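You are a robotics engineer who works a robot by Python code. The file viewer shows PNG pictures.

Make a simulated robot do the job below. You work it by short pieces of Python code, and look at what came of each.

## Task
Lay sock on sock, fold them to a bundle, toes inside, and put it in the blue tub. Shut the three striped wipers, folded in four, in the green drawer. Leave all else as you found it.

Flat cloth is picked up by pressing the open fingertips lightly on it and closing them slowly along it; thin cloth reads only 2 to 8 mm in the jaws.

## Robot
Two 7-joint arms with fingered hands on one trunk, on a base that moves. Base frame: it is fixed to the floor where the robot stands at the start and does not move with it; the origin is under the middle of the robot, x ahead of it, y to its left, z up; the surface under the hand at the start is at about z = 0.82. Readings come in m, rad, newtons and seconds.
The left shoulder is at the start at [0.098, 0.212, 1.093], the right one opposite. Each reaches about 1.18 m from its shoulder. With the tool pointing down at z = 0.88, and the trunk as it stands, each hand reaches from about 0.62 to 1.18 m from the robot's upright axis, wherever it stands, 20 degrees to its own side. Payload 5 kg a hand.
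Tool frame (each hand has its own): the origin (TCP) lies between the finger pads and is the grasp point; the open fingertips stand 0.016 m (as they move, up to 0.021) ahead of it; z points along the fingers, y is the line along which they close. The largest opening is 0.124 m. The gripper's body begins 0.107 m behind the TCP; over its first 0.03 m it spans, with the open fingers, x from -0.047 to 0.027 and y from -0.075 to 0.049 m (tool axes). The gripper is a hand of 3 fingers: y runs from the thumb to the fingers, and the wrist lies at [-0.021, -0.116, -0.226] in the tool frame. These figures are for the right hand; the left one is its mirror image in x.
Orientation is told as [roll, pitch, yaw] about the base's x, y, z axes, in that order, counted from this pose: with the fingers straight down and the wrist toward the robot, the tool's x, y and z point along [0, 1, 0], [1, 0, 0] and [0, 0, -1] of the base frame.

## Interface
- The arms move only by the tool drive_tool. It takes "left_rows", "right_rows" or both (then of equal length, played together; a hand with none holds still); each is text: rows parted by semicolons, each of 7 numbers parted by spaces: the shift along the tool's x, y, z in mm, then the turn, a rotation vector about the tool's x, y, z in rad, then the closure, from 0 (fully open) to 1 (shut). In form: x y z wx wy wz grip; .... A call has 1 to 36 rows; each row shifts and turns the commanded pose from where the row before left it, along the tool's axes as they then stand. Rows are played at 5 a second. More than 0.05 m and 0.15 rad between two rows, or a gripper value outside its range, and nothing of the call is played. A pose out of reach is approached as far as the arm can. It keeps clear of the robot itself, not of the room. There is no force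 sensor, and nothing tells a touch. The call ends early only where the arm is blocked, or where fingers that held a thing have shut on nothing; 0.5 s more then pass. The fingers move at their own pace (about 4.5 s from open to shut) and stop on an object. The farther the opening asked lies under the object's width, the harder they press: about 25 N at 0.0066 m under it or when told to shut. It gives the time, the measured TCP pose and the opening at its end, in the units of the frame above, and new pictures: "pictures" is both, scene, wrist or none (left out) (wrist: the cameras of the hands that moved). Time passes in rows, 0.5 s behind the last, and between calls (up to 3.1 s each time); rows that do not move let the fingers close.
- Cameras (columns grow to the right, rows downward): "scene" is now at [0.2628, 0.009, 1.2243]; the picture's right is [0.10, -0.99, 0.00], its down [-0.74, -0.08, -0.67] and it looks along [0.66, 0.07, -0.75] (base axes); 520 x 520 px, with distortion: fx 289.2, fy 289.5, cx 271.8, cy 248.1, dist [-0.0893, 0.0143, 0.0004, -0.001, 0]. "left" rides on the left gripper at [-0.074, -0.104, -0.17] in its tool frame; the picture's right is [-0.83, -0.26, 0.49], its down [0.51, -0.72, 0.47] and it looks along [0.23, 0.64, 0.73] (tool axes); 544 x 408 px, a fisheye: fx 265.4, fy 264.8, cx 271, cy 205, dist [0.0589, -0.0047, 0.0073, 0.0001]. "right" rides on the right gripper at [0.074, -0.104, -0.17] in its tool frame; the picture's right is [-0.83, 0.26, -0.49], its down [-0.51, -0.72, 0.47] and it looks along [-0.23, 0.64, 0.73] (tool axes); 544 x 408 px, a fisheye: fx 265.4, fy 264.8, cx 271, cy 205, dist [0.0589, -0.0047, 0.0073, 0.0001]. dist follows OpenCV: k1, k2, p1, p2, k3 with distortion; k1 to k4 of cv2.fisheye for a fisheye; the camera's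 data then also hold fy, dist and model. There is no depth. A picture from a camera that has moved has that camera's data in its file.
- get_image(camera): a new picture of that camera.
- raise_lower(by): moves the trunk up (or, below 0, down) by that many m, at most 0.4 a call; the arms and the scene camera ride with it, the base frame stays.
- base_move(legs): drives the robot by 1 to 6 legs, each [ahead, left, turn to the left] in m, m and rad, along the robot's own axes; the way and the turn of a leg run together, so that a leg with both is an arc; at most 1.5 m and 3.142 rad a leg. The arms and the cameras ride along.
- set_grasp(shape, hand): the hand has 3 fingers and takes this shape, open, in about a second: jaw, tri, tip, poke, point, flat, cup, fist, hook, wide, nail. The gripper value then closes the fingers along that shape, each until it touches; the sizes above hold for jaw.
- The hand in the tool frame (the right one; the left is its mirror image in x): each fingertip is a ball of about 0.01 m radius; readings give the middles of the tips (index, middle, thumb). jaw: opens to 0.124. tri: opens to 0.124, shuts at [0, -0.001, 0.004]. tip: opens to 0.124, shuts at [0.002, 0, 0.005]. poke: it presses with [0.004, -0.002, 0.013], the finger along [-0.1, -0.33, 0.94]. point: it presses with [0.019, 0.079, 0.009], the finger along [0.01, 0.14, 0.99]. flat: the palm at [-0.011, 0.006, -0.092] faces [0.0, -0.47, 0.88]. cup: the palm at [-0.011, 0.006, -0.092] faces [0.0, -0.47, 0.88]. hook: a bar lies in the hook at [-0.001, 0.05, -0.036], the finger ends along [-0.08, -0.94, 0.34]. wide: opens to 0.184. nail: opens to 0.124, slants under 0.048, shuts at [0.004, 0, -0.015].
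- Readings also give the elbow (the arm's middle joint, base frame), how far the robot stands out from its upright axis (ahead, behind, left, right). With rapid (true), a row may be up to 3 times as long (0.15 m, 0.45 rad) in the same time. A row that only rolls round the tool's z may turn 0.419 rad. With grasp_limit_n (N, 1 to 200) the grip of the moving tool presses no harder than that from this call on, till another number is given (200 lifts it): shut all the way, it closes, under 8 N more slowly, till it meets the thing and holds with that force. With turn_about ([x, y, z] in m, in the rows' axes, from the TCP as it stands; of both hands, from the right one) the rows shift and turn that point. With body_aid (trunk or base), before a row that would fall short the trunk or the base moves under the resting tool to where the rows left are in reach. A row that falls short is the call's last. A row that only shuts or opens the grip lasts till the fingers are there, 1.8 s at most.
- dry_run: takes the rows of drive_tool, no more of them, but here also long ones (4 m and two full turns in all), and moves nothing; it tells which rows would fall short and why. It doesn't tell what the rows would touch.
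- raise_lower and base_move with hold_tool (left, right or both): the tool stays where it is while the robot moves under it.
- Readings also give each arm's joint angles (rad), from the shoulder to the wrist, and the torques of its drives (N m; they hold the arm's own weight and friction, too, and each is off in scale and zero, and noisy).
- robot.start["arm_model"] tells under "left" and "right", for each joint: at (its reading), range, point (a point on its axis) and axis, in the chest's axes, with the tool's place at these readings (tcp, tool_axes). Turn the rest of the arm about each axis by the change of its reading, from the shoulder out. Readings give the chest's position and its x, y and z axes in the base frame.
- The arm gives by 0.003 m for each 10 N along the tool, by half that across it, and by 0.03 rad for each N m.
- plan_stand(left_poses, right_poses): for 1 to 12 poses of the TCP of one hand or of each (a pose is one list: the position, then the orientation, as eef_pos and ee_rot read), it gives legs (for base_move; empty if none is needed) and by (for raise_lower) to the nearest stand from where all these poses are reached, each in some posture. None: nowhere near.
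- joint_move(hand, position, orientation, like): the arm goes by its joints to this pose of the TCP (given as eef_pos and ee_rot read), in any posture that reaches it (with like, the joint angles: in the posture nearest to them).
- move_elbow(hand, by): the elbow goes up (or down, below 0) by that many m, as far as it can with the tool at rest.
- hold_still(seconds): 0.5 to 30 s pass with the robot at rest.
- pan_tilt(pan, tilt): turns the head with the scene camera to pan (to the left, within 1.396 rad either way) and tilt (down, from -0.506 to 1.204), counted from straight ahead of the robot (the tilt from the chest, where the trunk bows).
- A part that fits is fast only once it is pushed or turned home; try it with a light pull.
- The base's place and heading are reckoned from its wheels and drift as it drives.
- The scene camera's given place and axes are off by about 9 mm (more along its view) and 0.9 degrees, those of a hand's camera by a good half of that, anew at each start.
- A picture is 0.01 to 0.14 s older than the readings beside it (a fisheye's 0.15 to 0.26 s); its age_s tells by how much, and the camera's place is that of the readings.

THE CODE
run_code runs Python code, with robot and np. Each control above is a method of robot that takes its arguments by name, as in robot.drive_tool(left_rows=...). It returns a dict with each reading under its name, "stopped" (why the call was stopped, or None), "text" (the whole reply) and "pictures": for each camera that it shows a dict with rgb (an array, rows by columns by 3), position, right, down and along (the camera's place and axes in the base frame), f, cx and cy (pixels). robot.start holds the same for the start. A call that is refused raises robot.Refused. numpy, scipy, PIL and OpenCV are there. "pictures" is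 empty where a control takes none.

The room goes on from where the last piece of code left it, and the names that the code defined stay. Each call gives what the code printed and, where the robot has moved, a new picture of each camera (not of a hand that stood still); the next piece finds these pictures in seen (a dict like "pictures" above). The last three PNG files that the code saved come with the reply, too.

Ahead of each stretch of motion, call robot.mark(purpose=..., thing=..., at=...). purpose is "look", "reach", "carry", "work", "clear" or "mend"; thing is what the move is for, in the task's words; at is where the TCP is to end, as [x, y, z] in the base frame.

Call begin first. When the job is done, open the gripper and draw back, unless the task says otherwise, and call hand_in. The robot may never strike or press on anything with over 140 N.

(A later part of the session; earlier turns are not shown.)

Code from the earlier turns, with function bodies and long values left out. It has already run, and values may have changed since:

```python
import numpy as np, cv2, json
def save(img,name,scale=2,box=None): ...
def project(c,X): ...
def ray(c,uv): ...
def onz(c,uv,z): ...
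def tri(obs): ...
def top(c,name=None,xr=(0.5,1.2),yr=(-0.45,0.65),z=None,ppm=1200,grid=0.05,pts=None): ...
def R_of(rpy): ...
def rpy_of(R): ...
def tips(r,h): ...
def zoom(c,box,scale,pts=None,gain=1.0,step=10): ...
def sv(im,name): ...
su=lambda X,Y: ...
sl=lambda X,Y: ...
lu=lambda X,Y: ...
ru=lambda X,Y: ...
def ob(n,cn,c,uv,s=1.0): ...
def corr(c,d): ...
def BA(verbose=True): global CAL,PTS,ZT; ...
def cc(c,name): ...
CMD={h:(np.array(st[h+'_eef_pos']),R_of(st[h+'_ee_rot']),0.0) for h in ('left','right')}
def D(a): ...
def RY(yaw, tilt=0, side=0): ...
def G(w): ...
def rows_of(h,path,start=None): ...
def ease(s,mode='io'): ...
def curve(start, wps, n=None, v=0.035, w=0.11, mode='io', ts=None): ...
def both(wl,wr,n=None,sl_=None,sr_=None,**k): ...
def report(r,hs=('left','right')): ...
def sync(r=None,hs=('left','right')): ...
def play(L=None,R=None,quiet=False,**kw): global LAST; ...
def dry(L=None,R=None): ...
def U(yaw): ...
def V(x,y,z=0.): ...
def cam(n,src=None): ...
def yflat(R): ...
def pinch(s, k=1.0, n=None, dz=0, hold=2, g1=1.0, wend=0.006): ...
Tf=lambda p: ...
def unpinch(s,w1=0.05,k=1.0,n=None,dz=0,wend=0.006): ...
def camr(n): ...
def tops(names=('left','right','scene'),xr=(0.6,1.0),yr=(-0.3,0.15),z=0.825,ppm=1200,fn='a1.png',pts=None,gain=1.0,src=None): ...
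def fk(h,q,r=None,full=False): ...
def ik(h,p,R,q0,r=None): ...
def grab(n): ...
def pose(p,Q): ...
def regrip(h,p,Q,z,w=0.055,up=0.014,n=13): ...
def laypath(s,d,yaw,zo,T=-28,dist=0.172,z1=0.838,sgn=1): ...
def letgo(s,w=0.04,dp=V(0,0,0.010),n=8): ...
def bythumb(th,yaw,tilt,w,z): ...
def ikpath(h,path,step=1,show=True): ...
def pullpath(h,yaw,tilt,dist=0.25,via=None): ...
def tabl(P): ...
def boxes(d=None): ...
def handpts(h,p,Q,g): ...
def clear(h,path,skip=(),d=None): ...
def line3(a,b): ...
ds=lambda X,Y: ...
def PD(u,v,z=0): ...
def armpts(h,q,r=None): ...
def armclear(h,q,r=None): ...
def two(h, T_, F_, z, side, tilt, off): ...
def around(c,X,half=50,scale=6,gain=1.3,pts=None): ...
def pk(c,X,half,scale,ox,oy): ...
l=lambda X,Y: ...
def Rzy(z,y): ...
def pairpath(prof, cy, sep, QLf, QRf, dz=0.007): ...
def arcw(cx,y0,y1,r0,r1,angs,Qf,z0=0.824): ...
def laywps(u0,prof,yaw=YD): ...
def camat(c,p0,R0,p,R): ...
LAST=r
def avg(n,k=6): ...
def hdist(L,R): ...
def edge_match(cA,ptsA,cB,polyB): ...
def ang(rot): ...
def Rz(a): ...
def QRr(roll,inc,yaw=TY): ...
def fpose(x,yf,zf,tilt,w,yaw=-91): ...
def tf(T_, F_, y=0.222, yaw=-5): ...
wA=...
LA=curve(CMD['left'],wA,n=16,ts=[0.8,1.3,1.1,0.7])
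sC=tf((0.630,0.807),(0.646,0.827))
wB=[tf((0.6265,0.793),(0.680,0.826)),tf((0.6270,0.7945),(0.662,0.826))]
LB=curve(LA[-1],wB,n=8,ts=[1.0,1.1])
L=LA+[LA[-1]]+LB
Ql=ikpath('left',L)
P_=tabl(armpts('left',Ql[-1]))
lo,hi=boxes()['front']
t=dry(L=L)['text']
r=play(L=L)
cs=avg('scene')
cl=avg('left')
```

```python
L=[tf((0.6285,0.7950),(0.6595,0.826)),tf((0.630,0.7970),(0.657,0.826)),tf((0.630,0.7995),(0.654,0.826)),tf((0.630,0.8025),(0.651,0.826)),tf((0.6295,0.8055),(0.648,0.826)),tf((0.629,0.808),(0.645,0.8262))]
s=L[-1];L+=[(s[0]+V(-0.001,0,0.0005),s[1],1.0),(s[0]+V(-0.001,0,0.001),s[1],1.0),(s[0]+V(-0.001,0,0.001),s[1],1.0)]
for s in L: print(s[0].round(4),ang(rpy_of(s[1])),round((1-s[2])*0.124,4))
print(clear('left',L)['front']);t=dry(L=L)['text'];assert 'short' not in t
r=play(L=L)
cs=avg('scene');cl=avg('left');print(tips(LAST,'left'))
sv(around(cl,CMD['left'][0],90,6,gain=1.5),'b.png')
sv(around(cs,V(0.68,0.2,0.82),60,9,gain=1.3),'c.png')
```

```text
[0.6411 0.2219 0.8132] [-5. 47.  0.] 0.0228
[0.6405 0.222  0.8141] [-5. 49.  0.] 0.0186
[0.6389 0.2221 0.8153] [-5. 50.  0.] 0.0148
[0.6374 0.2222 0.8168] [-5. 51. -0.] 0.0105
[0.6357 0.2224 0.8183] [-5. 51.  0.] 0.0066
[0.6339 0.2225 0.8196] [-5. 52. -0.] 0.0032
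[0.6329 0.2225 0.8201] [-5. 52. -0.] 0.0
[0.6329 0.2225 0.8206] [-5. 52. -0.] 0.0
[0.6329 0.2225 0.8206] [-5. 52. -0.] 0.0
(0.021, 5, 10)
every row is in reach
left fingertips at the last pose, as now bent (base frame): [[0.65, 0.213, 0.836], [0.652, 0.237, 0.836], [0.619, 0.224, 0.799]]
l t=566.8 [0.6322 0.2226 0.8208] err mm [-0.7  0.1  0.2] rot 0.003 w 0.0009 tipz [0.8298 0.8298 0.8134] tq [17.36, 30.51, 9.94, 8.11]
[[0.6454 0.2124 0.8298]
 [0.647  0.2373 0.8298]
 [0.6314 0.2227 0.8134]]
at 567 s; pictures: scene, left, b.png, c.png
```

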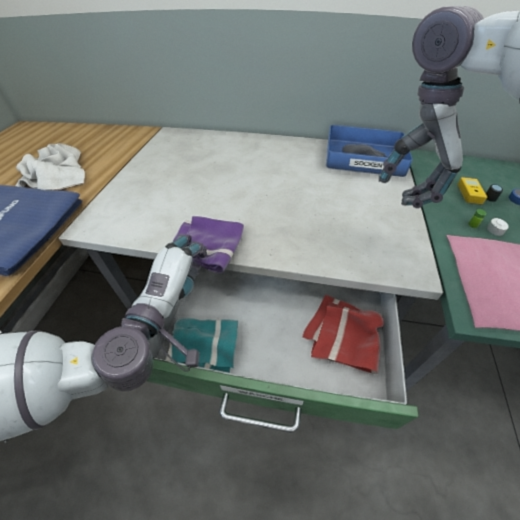

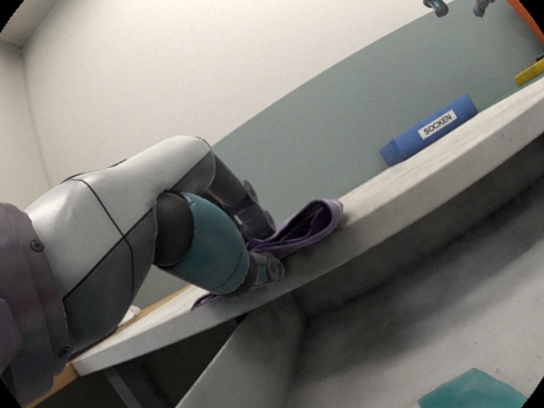

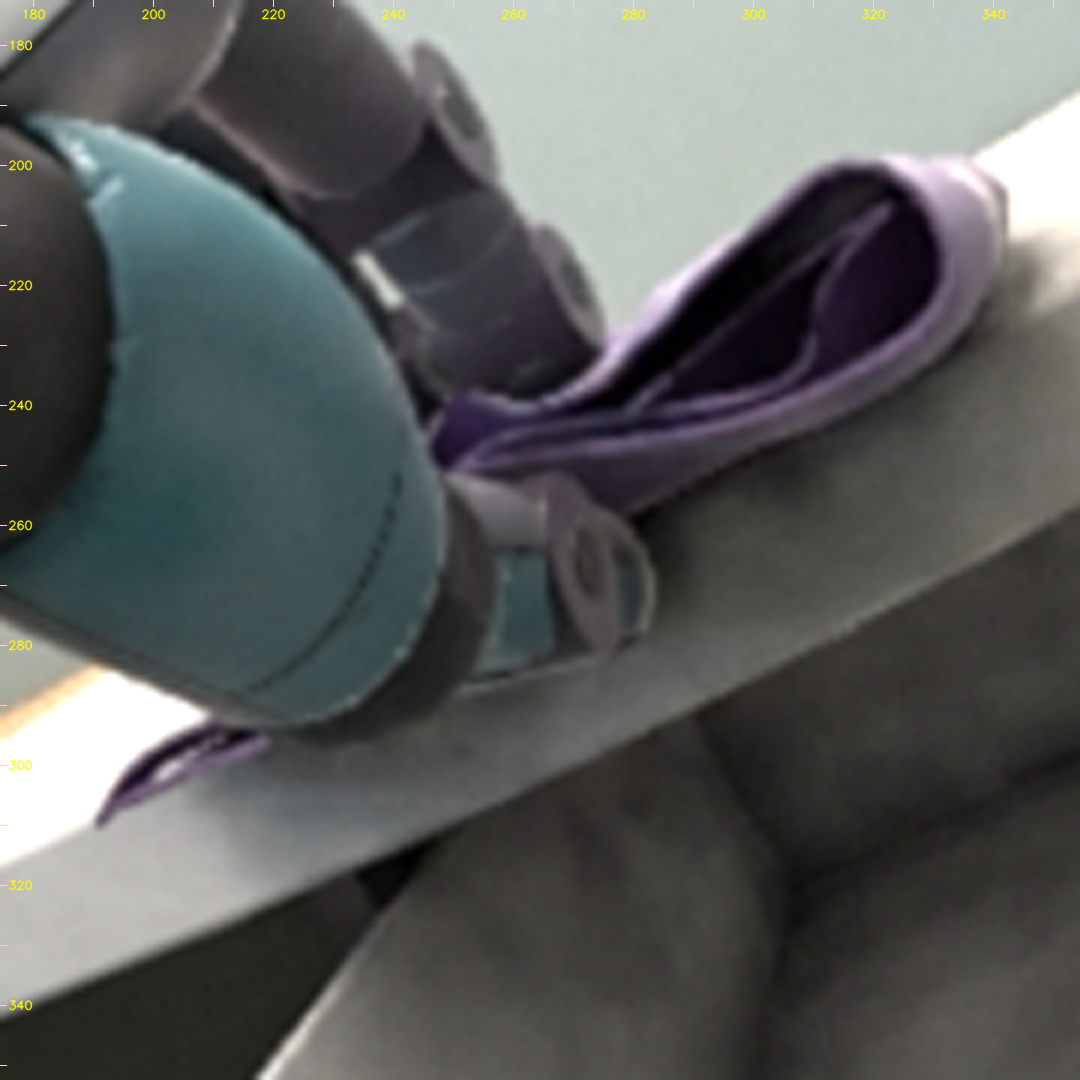

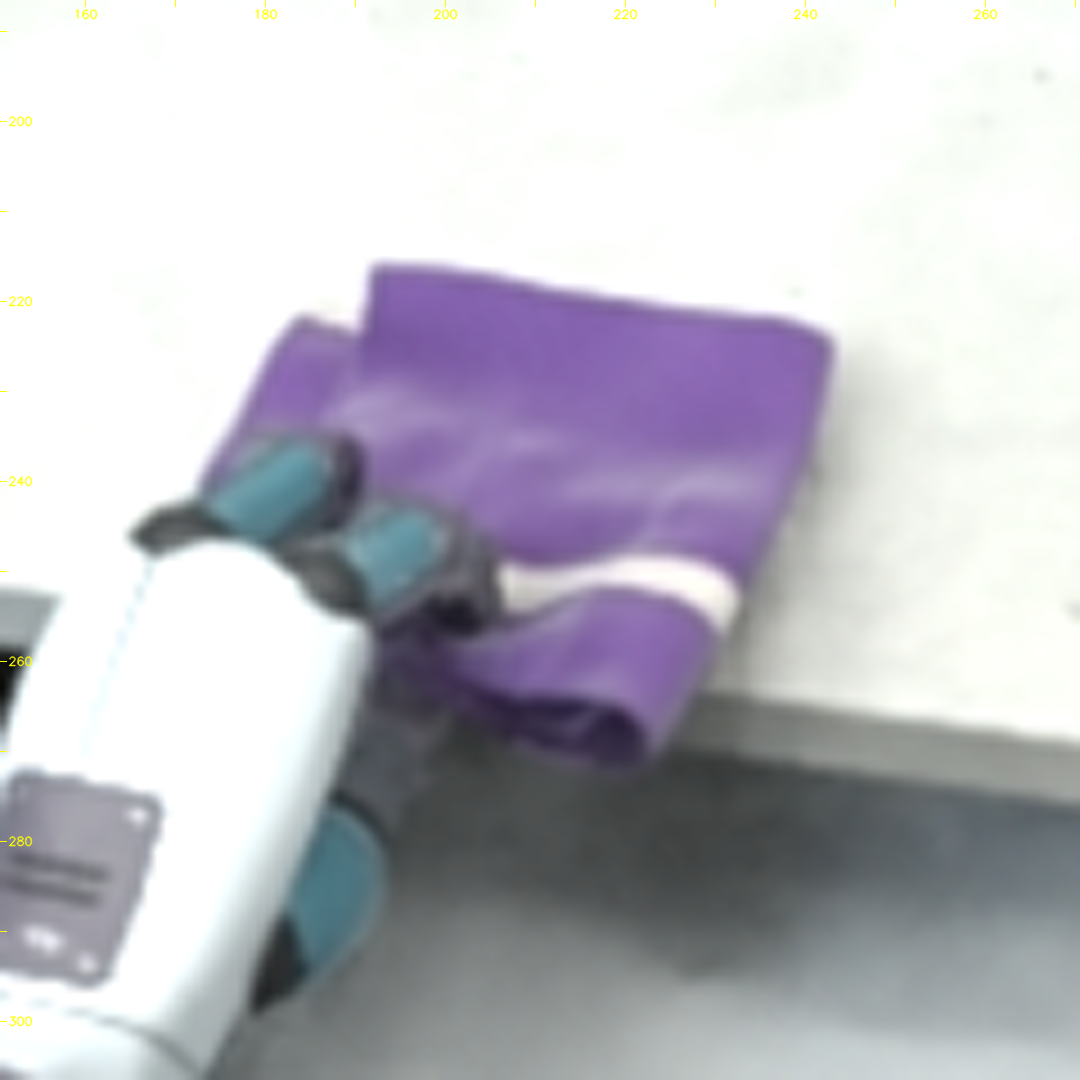

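```python
wp=[(V(0.636,0.220,0.862),RY(-5,42),1.0),(V(0.642,0.200,0.915),RY(-5,28),1.0),(V(0.640,0.165,0.952),RY(-4,16),1.0)]
L=curve(CMD['left'],wp,n=14,ts=[1.0,1.0,0.9])
Ql=ikpath('left',L);t=dry(L=L)['text'];assert 'short' not in t
robot.mark(purpose='carry',thing='purple striped wiper',at=[0.50,0.055,0.714])
r=play(L=L)
cs=grab('scene');cl=grab('left')
sv(around(cl,CMD['left'][0]+V(0,0,-0.05),110,5,gain=1.5),'b.png')
sv(around(cs,CMD['left'][0]+V(0,0,-0.06),65,8,gain=1.4),'c.png')
```

```text
min [ 0.91  1.02 -1.1   2.31 -0.84 -1.45  1.17] max [ 1.48  1.21 -1.01  2.46  0.51 -1.03  1.78] err 0.0
every row is in reach
left fingertips at the last pose, as now bent (base frame): [[0.654, 0.155, 0.952], [0.656, 0.18, 0.95], [0.634, 0.166, 0.948]]
l t=570.4 [0.6392 0.1648 0.9522] err mm [-0.8 -0.2  0.2] rot 0.003 w 0.0003 tipz [0.9532 0.9496 0.9474] tq [28.53, 15.96, 14.28, 3.32]
at 571 s; pictures: scene, left, b.png, c.png
```

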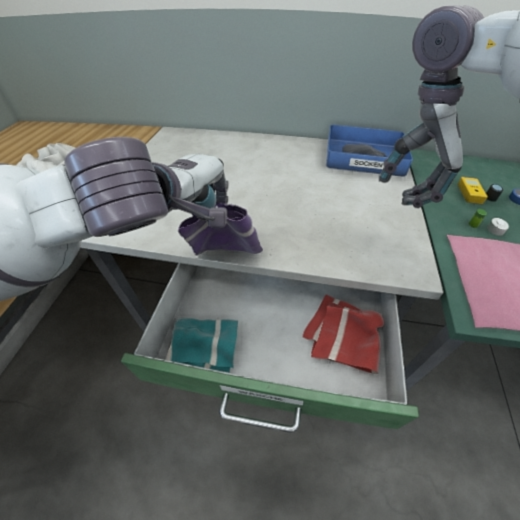

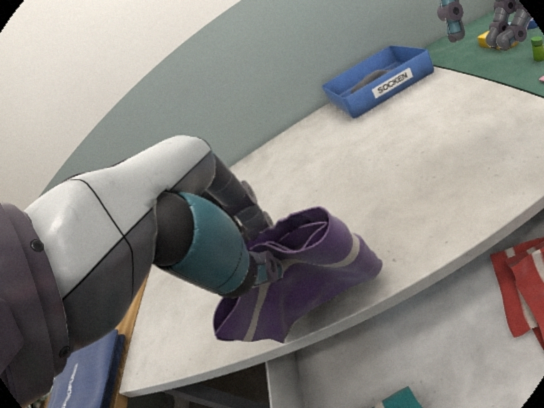

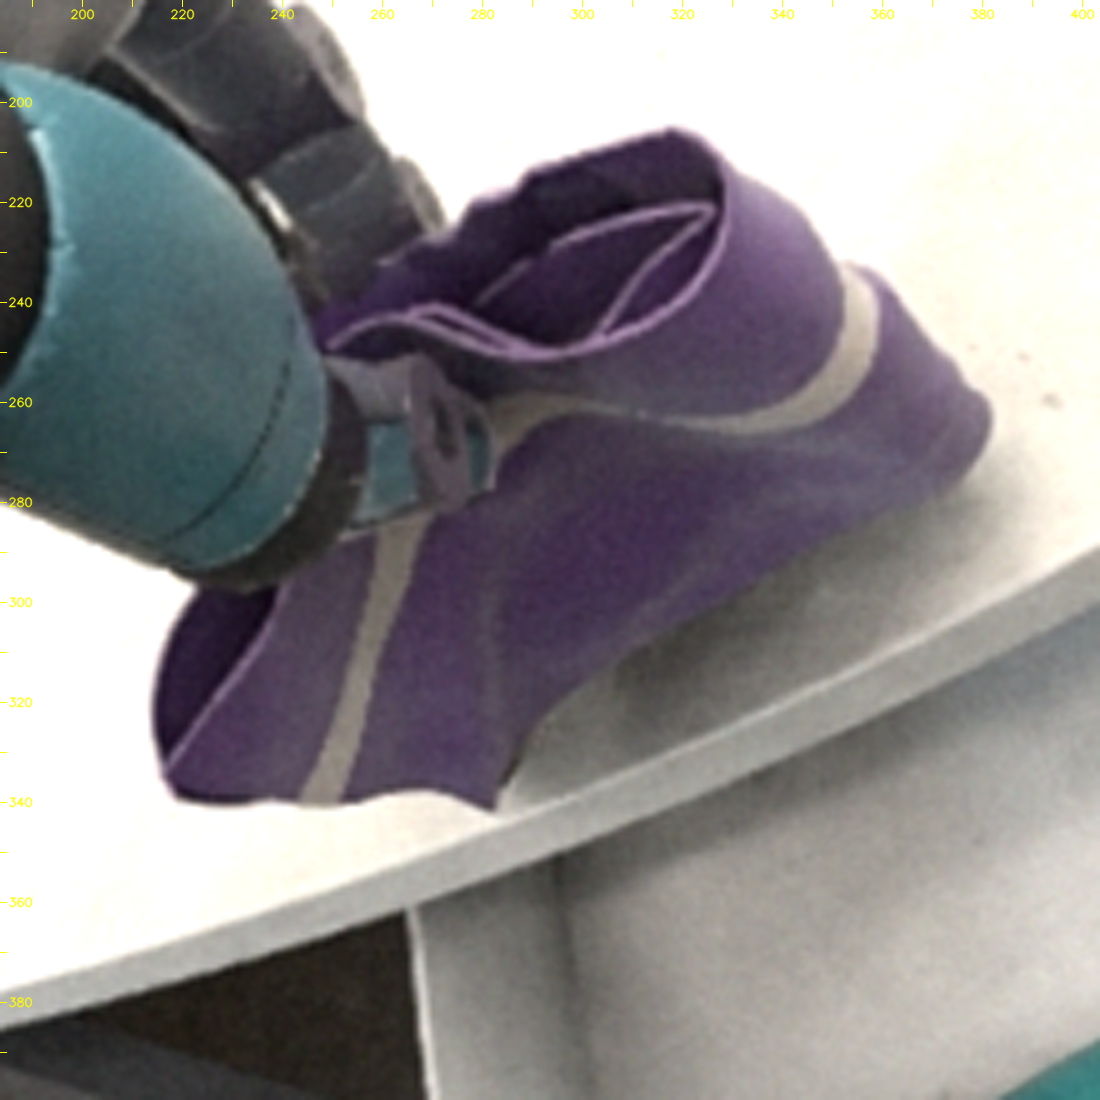

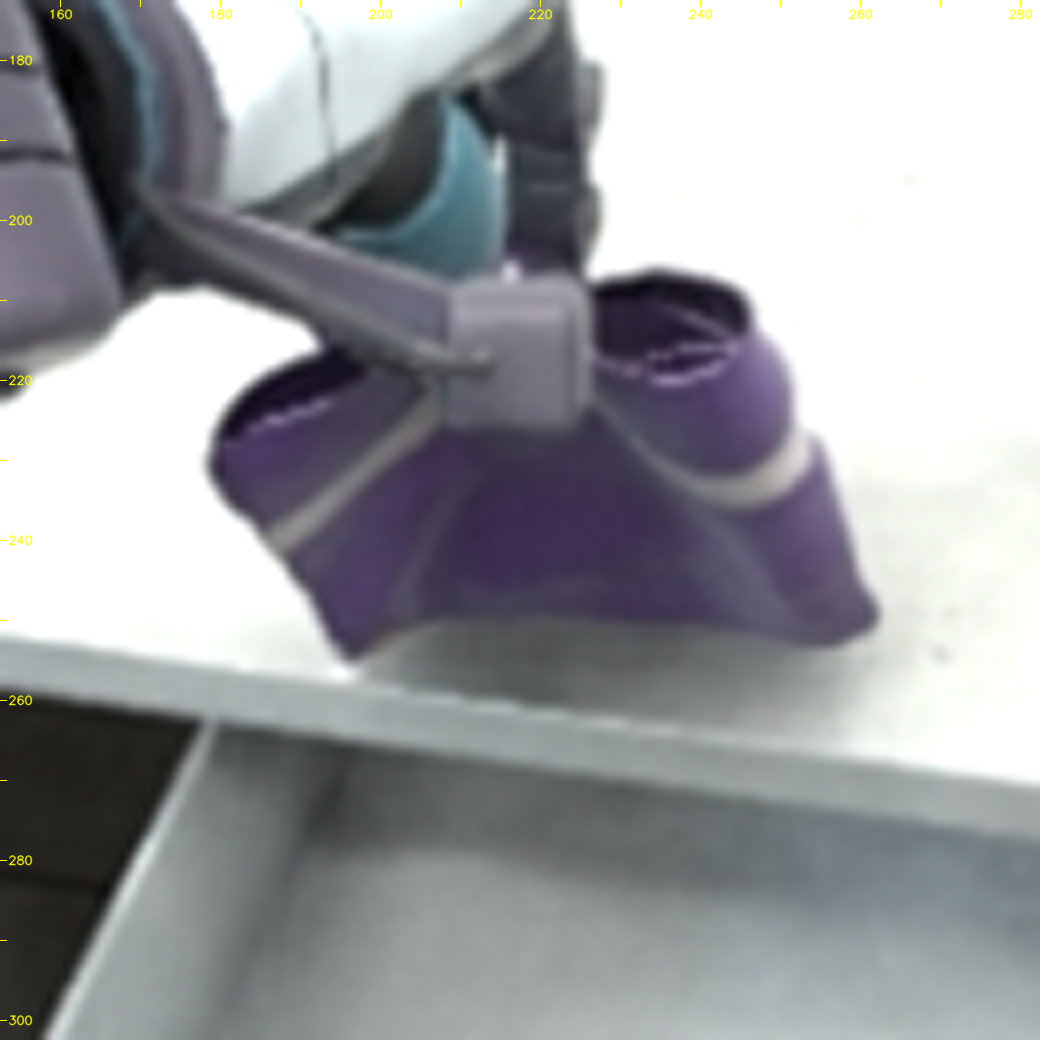

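```python
cs=grab('scene');cl=grab('left');cr=grab('right')
sv(cv2.resize(cs['rgb'],None,fx=2,fy=2,interpolation=cv2.INTER_CUBIC),'s.png')
sv(np.vstack([cv2.resize(cl['rgb'],None,fx=1.6,fy=1.6),cv2.resize(cr['rgb'],None,fx=1.6,fy=1.6)]),'h.png')
top(cs,'t.png',xr=(0.36,0.72),yr=(-0.28,0.34),z=0.70,ppm=1800)
print(LAST['left_joint angles'],LAST['right_joint angles'])
```

```text
[1.482, 1.018, -0.998, 2.433, 0.517, -1.454, 1.162] [2.407, 0.74, -1.873, 1.693, -1.333, 1.639, -0.403]
at 571 s; pictures: s.png, h.png, t.png
```

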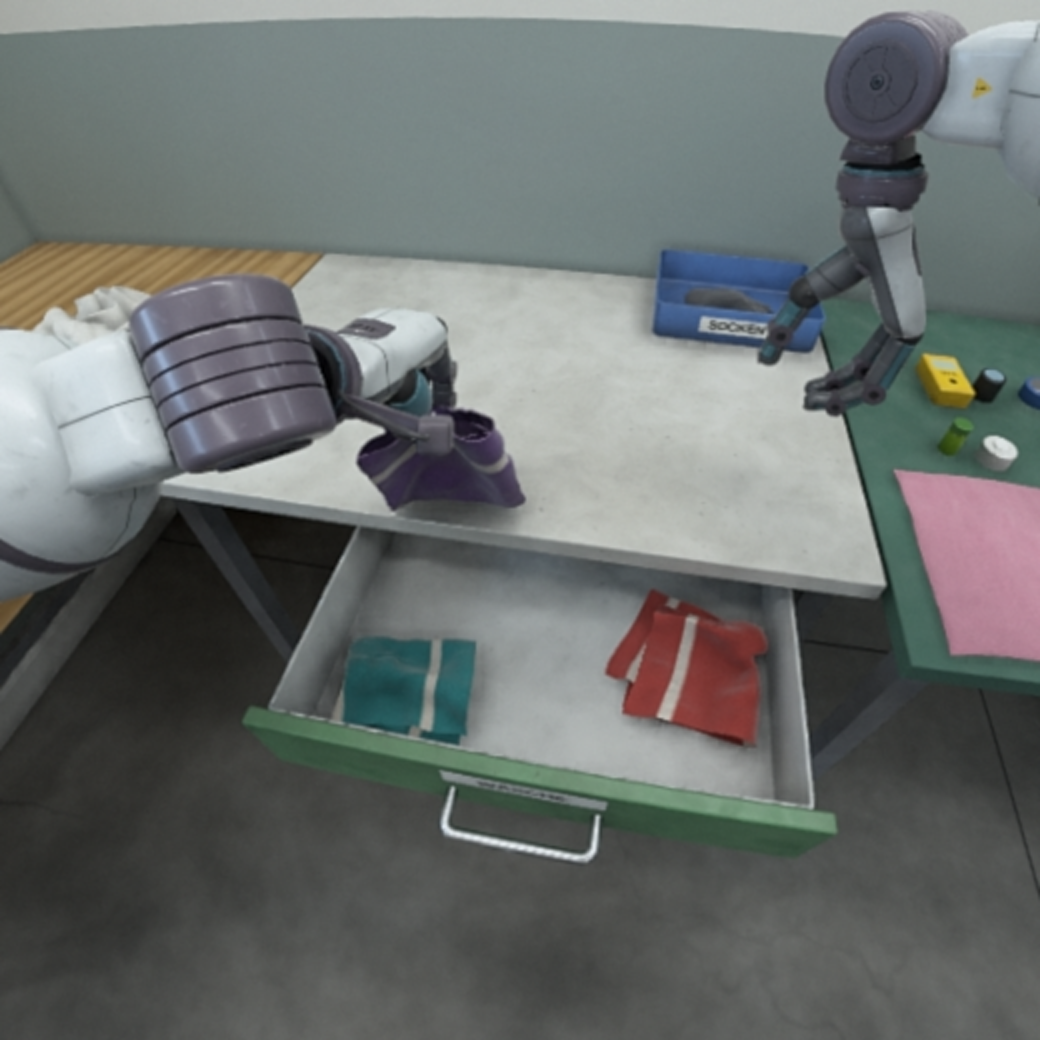

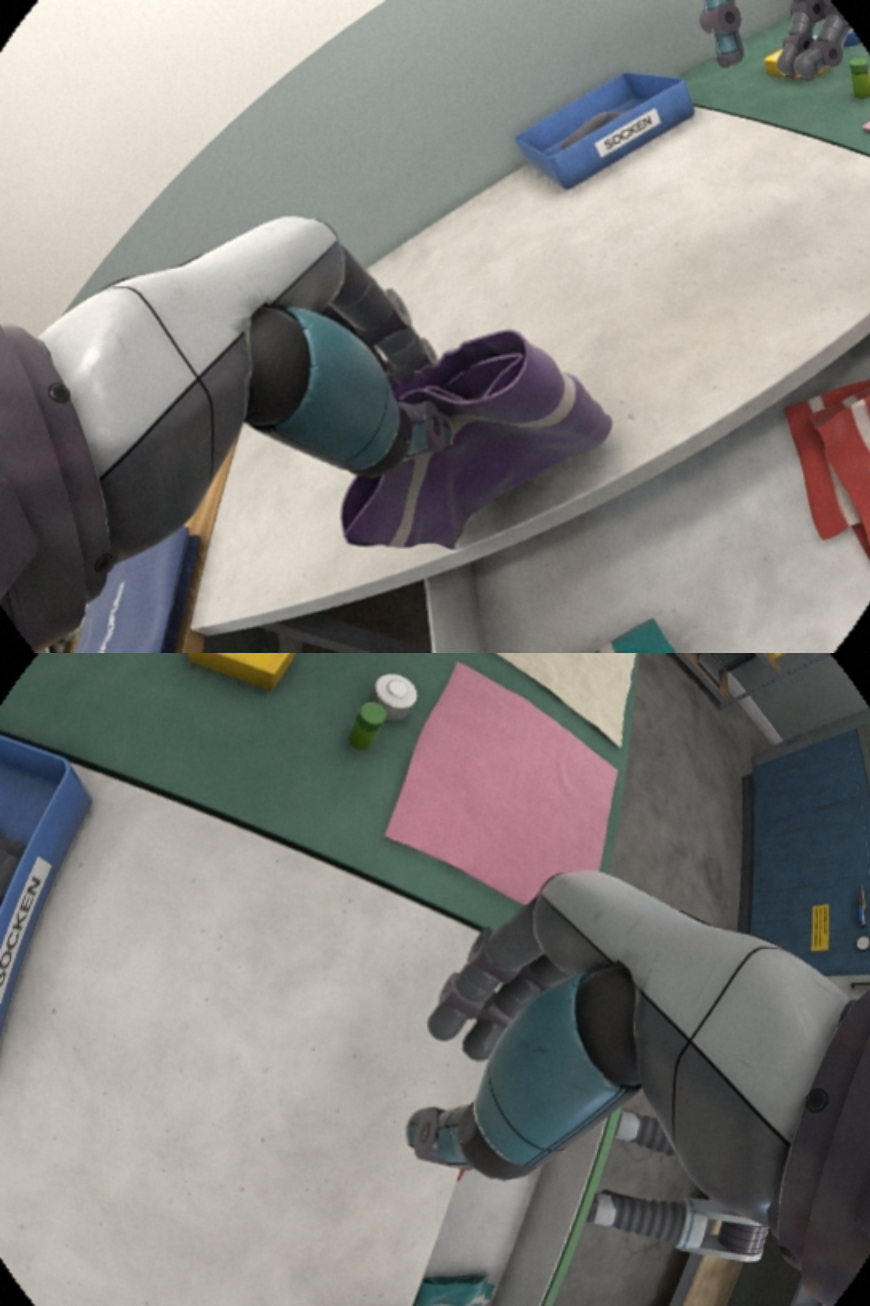

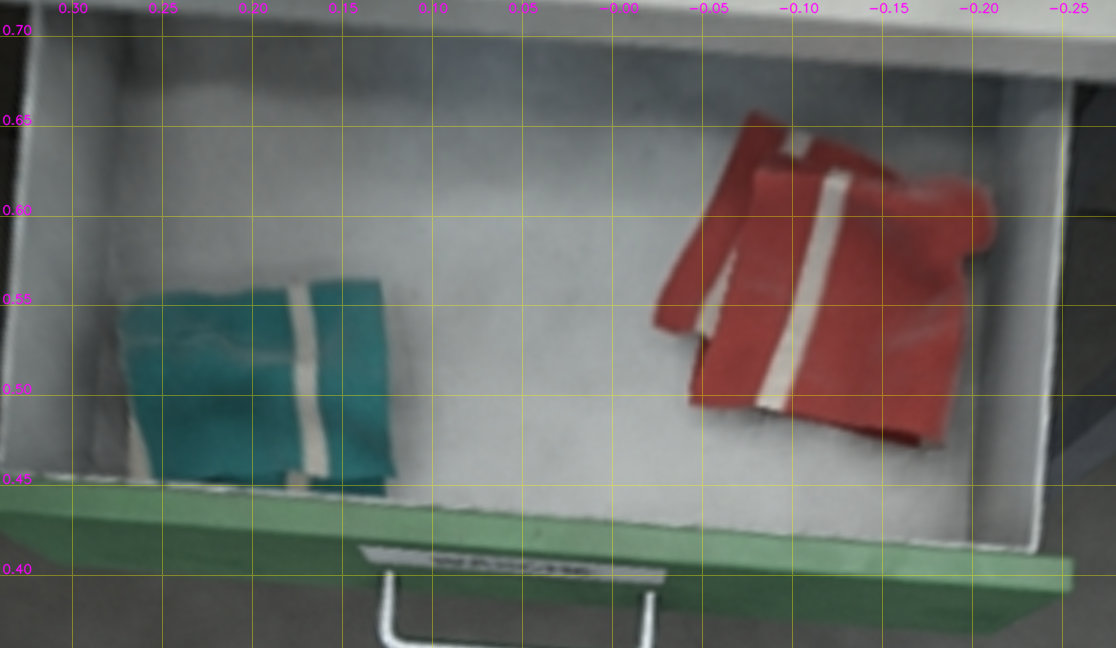

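```python
for a,b in [((262,250),(382,266)),((197.5,255),(284,342)),((180,233),(216,335)),((244,207),(322,208))]:
    print(tri([(cs,a),(cl,b)]))
for x in (0.47,0.48,0.49,0.50):
  for t in (-12,-6,0,6):
    P=[(V(x,0.055,0.714),RY(-4,t),1.0)]
    q,e,er=ik('left',P[0][0],P[0][1],LAST['left_joint angles'])
    print(x,t,clear('left',P)['front'],clear('left',P)['table'],np.round(q,2),round(e,4),armclear('left',q)['front'])
im=np.hstack([around(cs,V(0.65,0.165,0.89),60,7),around(cl,V(0.65,0.165,0.89),105,4)]);sv(im,'z.png')
```

```text
(array([0.6533, 0.0808, 0.8495]), [0.0029, 0.0029])
(array([0.6267, 0.2122, 0.8507]), [0.0008, 0.0008])
(array([0.595 , 0.2176, 0.9509]), [0.0019, 0.0019])
(array([0.6288, 0.1036, 0.9831]), [0.0051, 0.0051])
0.47 -12 (0.01, 0, 7) (0.077, 0, 5) [ 1.22  0.75 -1.27  2.37  0.45 -1.66  1.32] 0.0 (0.148, 4)
0.47 -6 (0.003, 0, 7) (0.087, 0, 5) [ 1.19  0.76 -1.3   2.41  0.3  -1.64  1.34] 0.0 (0.147, 4)
0.47 0 (-0.003, 0, 7) (0.094, 0, 4) [ 1.15  0.77 -1.33  2.43  0.14 -1.63  1.35] 0.0 (0.148, 4)
0.47 6 (-0.009, 0, 7) (0.099, 0, 4) [ 1.11  0.78 -1.36  2.45 -0.02 -1.61  1.37] 0.0 (0.149, 6)
0.48 -12 (0.02, 0, 7) (0.067, 0, 5) [ 1.23  0.75 -1.27  2.35  0.46 -1.65  1.31] 0.0 (0.147, 4)
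0.48 -6 (0.013, 0, 7) (0.077, 0, 5) [ 1.2   0.76 -1.29  2.39  0.31 -1.63  1.33] 0.0 (0.146, 4)
0.48 0 (0.007, 0, 7) (0.084, 0, 4) [ 1.16  0.77 -1.32  2.42  0.16 -1.61  1.35] 0.0 (0.146, 4)
0.48 6 (0.001, 0, 7) (0.089, 0, 4) [ 1.12  0.78 -1.35  2.43 -0.01 -1.59  1.36] 0.0 (0.145, 6)
0.49 -12 (0.03, 0, 7) (0.057, 0, 5) [ 1.24  0.74 -1.26  2.33  0.48 -1.64  1.3 ] 0.0 (0.147, 4)
0.49 -6 (0.023, 0, 7) (0.067, 0, 5) [ 1.21  0.76 -1.28  2.37  0.33 -1.62  1.32] 0.0 (0.145, 4)
0.49 0 (0.017, 0, 7) (0.074, 0, 4) [ 1.17  0.77 -1.31  2.4   0.17 -1.6   1.34] 0.0 (0.144, 4)
0.49 6 (0.011, 0, 7) (0.079, 0, 4) [ 1.13  0.78 -1.34  2.42  0.01 -1.58  1.35] 0.0 (0.142, 6)
0.5 -12 (0.04, 0, 7) (0.047, 0, 5) [ 1.25  0.74 -1.25  2.31  0.49 -1.63  1.29] 0.0 (0.147, 4)
0.5 -6 (0.033, 0, 7) (0.057, 0, 5) [ 1.22  0.75 -1.28  2.35  0.34 -1.61  1.31] 0.0 (0.144, 4)
0.5 0 (0.027, 0, 7) (0.065, 0, 4) [ 1.18  0.77 -1.3   2.38  0.19 -1.59  1.33] 0.0 (0.142, 4)
0.5 6 (0.021, 0, 7) (0.07, 0, 4) [ 1.14  0.78 -1.33  2.4   0.03 -1.57  1.35] 0.0 (0.139, 6)
at 571 s; pictures: z.png
```

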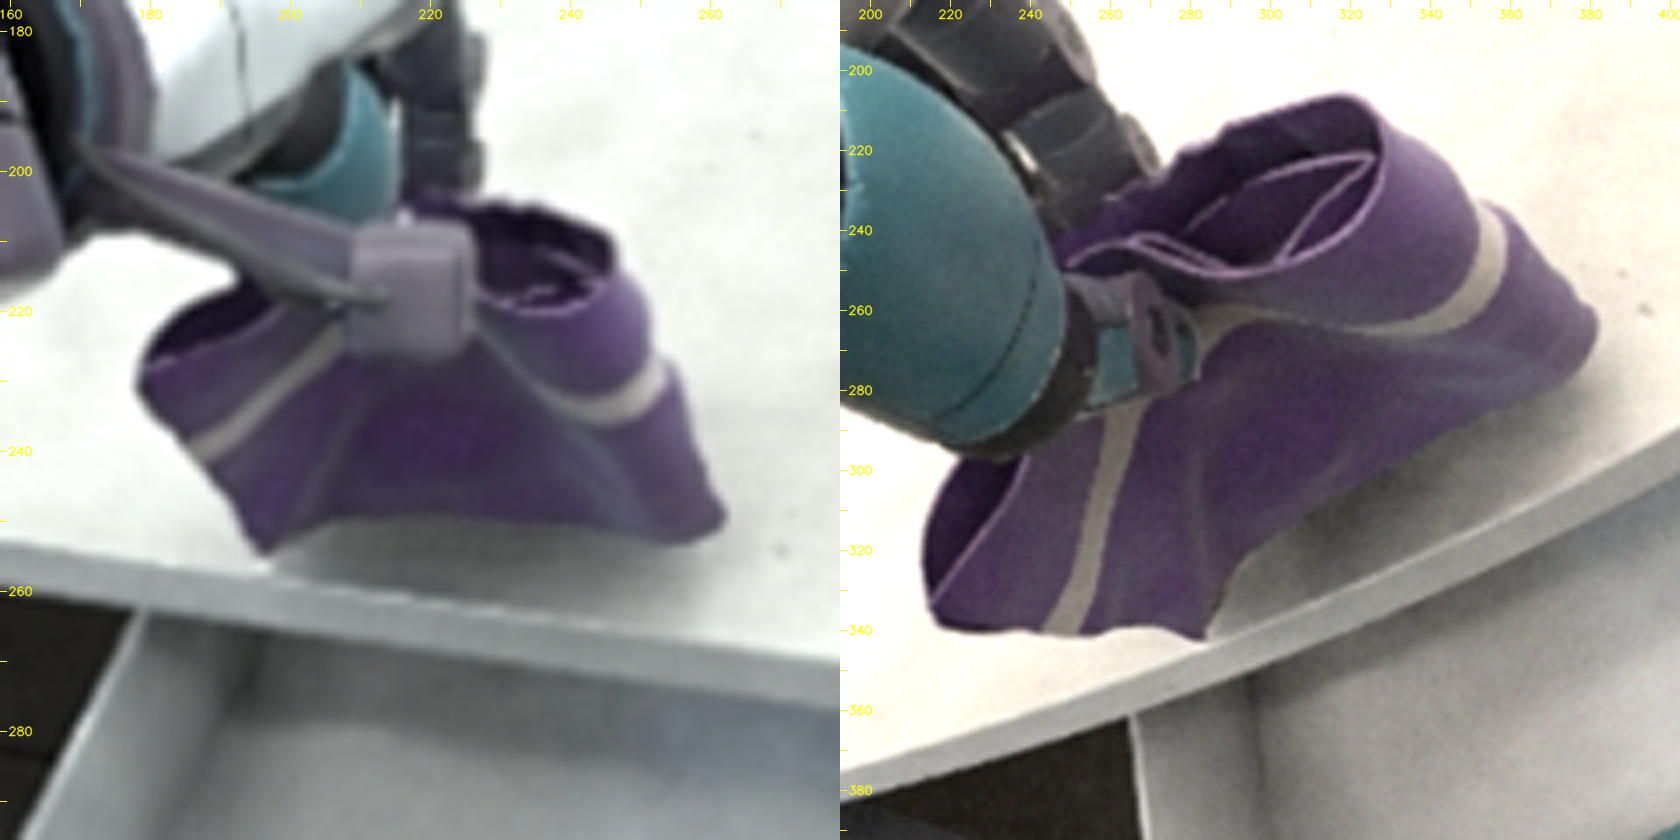

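```python
Y=0.064
W=[(V(0.606,0.105,0.942),RY(-6,4),1.0),(V(0.578,Y+0.003,0.875),RY(-7,1),1.0),(V(0.567,Y,0.812),RY(-7,4),1.0),(V(0.555,Y,0.786),RY(-7,4),1.0),(V(0.530,Y,0.756),RY(-6,2),1.0),(V(0.502,Y,0.729),RY(-5,-2),1.0),(V(0.486,Y,0.716),RY(-4,-4),1.0)]
P=curve(CMD['left'],W,n=20,ts=[2.6,2.8,2.6,1.6,2.2,2.2,1.4])
print(clear('left',P))
Qs=ikpath('left',P)
print([armclear('left',q)['front'][0] for q in Qs]);print(Qs[:,3].round(2))
print([round(float(np.linalg.norm(b[0]-a[0])),3) for a,b in zip([CMD['left']]+P,P)])
r=dry(P)
```

```text
{'front': (0.016, 19, 7), 'handle': (0.059, 19, 7), 'table': (0.02, 10, 3), 'sideL': (0.176, 19, 8), 'sideR': (0.199, 19, 11)}
  min [ 1.22  0.78 -1.32  2.39  0.28 -1.69  1.16] max [ 1.56  0.98 -1.    2.43  0.7  -1.5   1.35] err 0.0
[0.311, 0.309, 0.306, 0.301, 0.293, 0.276, 0.255, 0.239, 0.222, 0.207, 0.195, 0.186, 0.178, 0.171, 0.166, 0.161, 0.158, 0.155, 0.153, 0.152]
[2.43 2.43 2.42 2.41 2.4  2.4  2.4  2.4  2.4  2.39 2.39 2.39 2.39 2.4  2.4  2.4  2.4  2.4  2.4  2.4 ]
[0.013, 0.015, 0.017, 0.017, 0.018, 0.026, 0.03, 0.026, 0.025, 0.024, 0.019, 0.017, 0.017, 0.016, 0.015, 0.014, 0.012, 0.01, 0.008, 0.006]
every row is in reach
left fingertips at the last pose, as now bent (base frame): [[0.5, 0.055, 0.711], [0.499, 0.078, 0.709], [0.479, 0.065, 0.714]]
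at 571 s; pictures: scene
```

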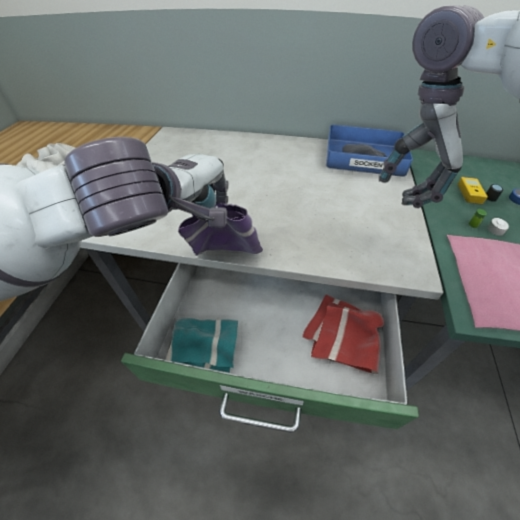

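```python
robot.mark(purpose='carry',thing='purple striped wiper, folded in four, into the green drawer',at=[0.486,Y,0.716])
r=play(P)
cs=grab('scene');cl=grab('left');cr=grab('right')
im=np.hstack([around(cs,V(0.54,0.05,0.71),70,6),around(cl,V(0.53,0.05,0.71),140,3)]);sv(im,'z.png')
```

```text
l t=575.4 [0.4858 0.0635 0.7164] err mm [-0.2 -0.5  0.4] rot 0.005 w 0.0003 tipz [0.712  0.7092 0.7134] tq [25.23, 11.43, 11.24, 8.23]
at 576 s; pictures: scene, left, z.png
```

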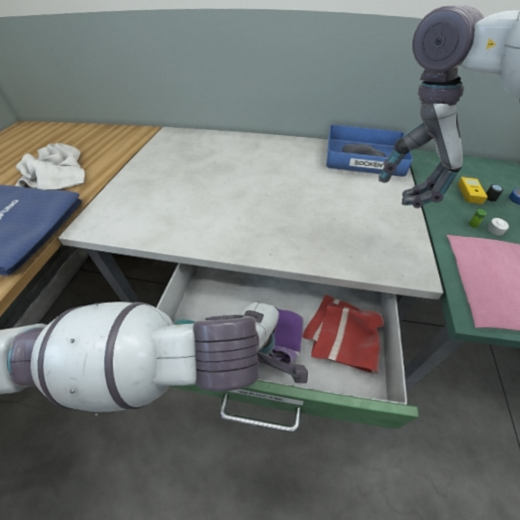

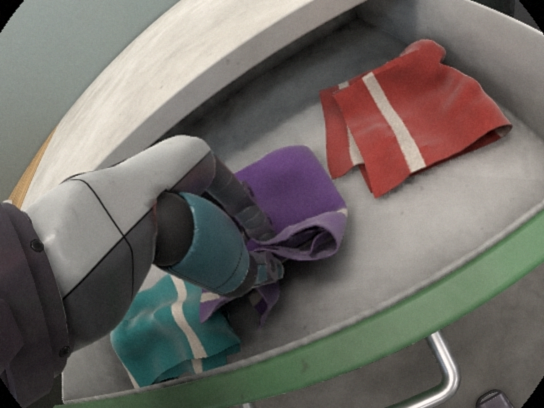

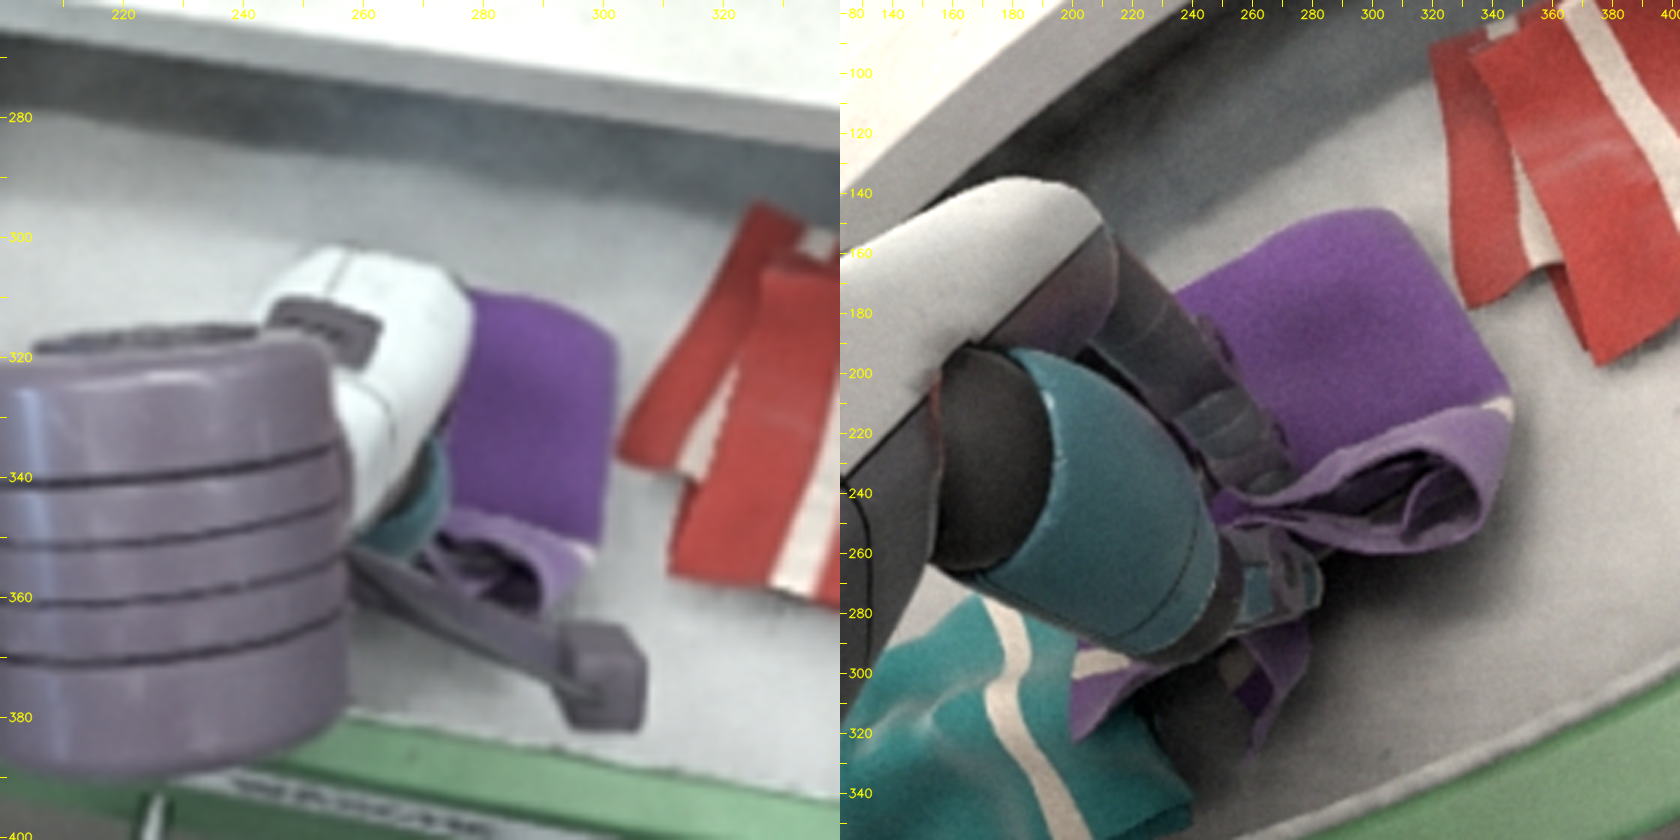

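```python
ca=avg('left')
def gz(c,box,scale,gam=0.6):
    c2=dict(c);c2['rgb']=(255*(c['rgb']/255.)**gam).astype(np.uint8);return zoom(c2,box,scale)
sv(gz(ca,(180,190,360,350),8),'z.png')
for uv in [(260,326),(279,300),(250,300),(200,323),(200,295),(346,212),(305,146)]:
    print(uv,[onz(ca,uv,z)[0].round(3) for z in (0.692,0.71,0.73)])
cra=avg('right');sv(gz(cra,(180,300,420,408),6),'z2.png')
```

```text
(260, 326) [array([0.448, 0.099, 0.692]), array([0.443, 0.09 , 0.71 ]), array([0.437, 0.08 , 0.73 ])]
(279, 300) [array([0.461, 0.074, 0.692]), array([0.454, 0.067, 0.71 ]), array([0.447, 0.059, 0.73 ])]
(250, 300) [array([0.474, 0.1  , 0.692]), array([0.466, 0.091, 0.71 ]), array([0.458, 0.08 , 0.73 ])]
(200, 323) [array([0.478, 0.162, 0.692]), array([0.47 , 0.147, 0.71 ]), array([0.461, 0.131, 0.73 ])]
(200, 295) [array([0.505, 0.153, 0.692]), array([0.495, 0.139, 0.71 ]), array([0.484, 0.124, 0.73 ])]
(346, 212) [array([ 0.498, -0.014,  0.692]), array([ 0.488, -0.013,  0.71 ]), array([ 0.478, -0.012,  0.73 ])]
(305, 146) [array([ 0.592, -0.019,  0.692]), array([ 0.574, -0.018,  0.71 ]), array([ 0.554, -0.016,  0.73 ])]
at 576 s; pictures: z.png, z2.png
```

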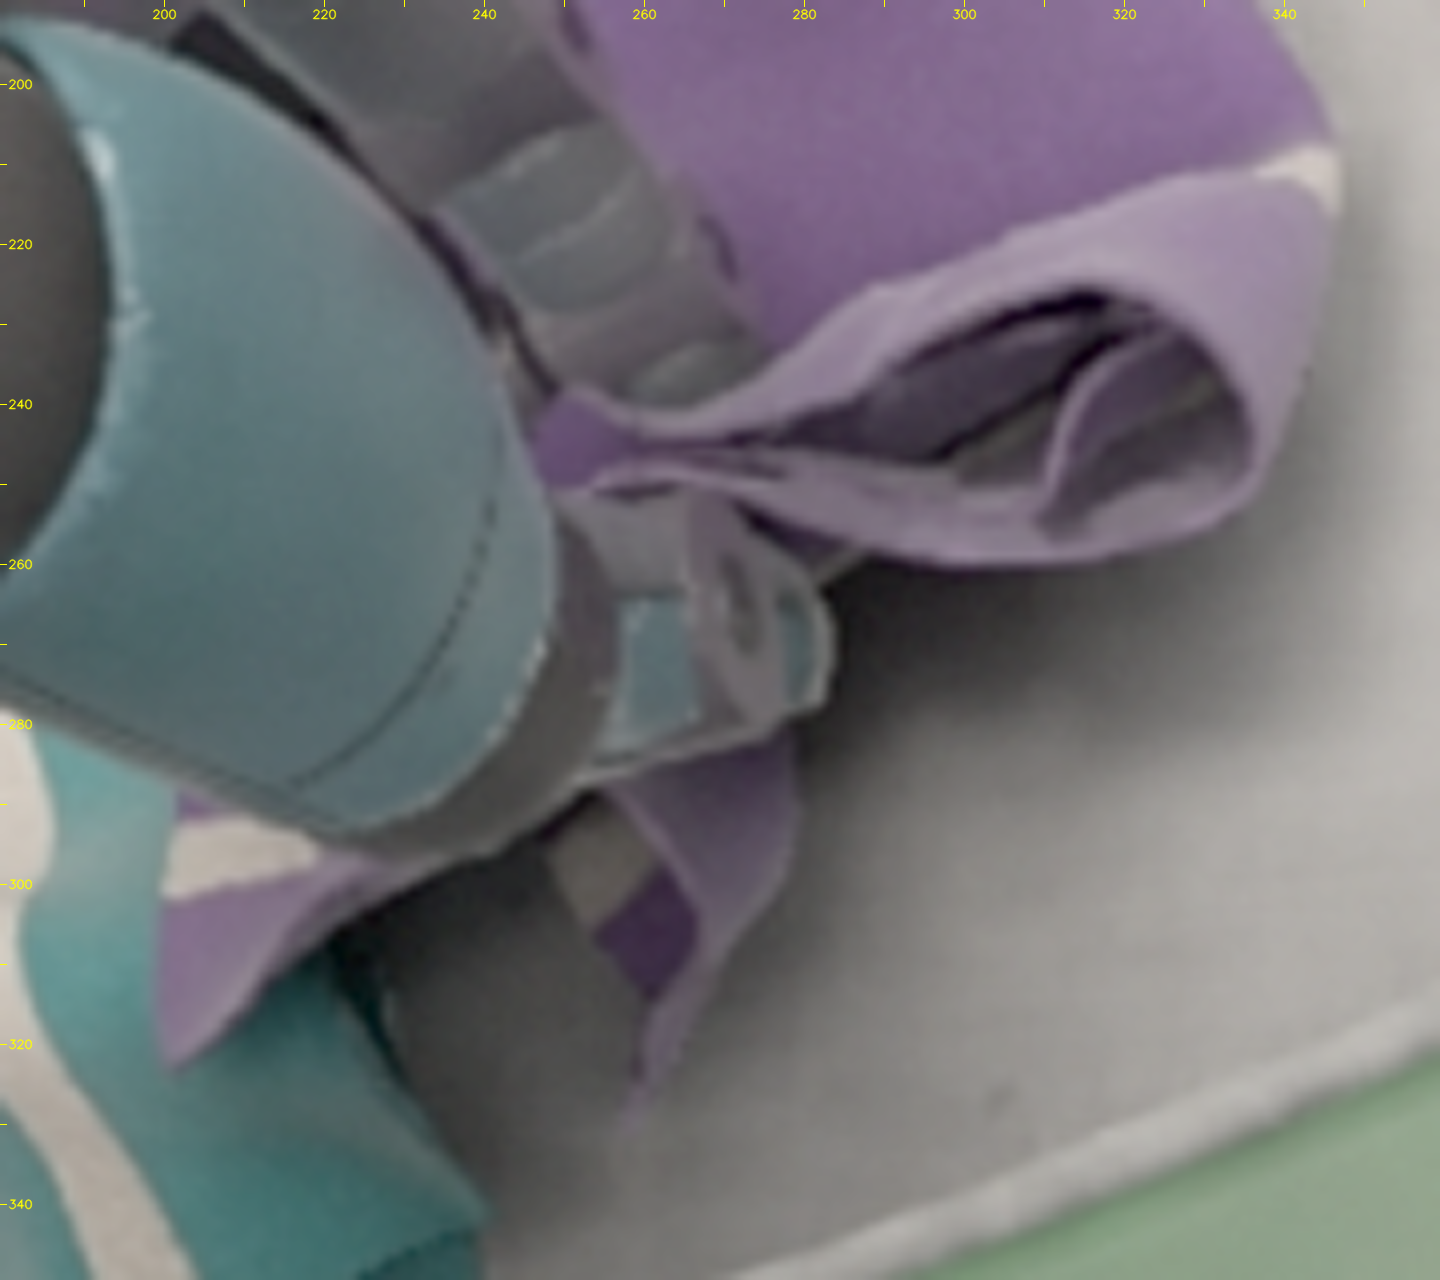

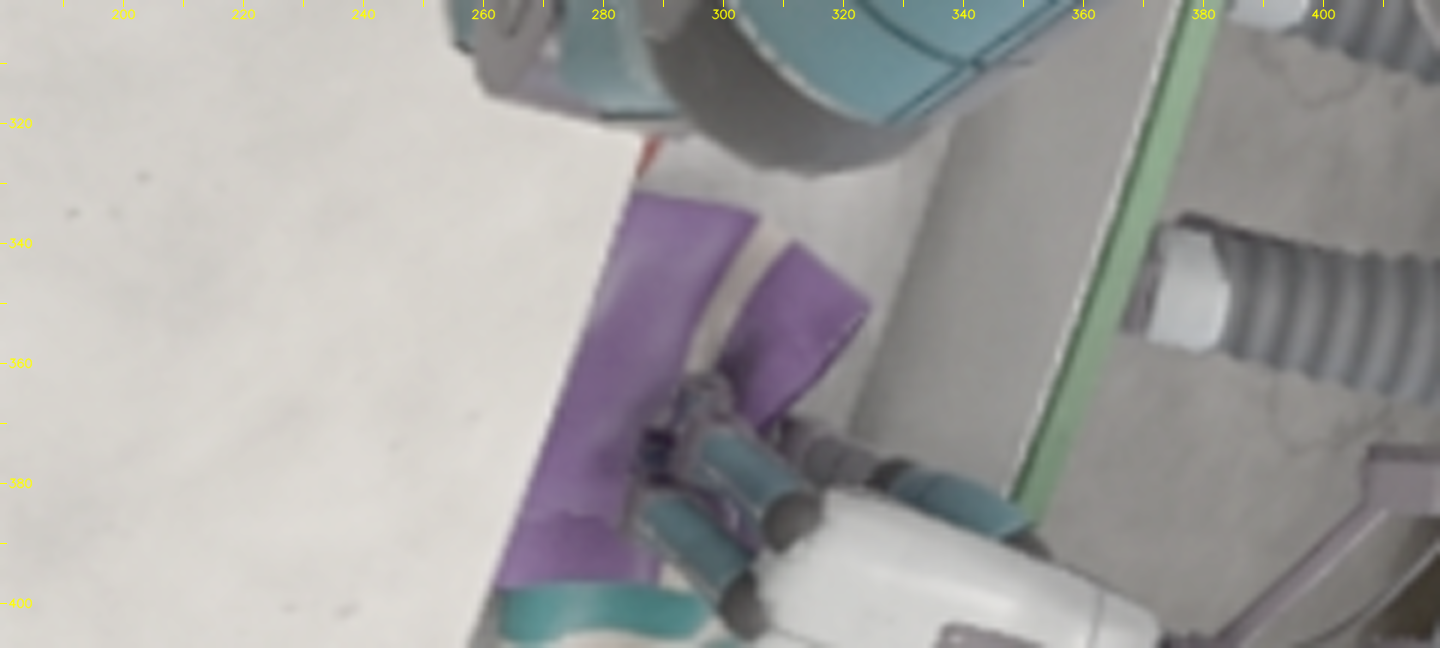

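```python
P=curve(CMD['left'],[(V(0.486,0.047,0.718),RY(-4,-4),1.0)],n=4)
r=play(P)
ca=avg('left');sv(gz(ca,(170,130,370,360),6),'z.png')
```

```text
l t=576.6 [0.486  0.0469 0.7178] err mm [ 0.  -0.1 -0.2] rot 0.003 w 0.0003 tipz [0.7133 0.7106 0.7148] tq [25.73, 9.92, 10.32, 7.88]
at 577 s; pictures: scene, left, z.png
```

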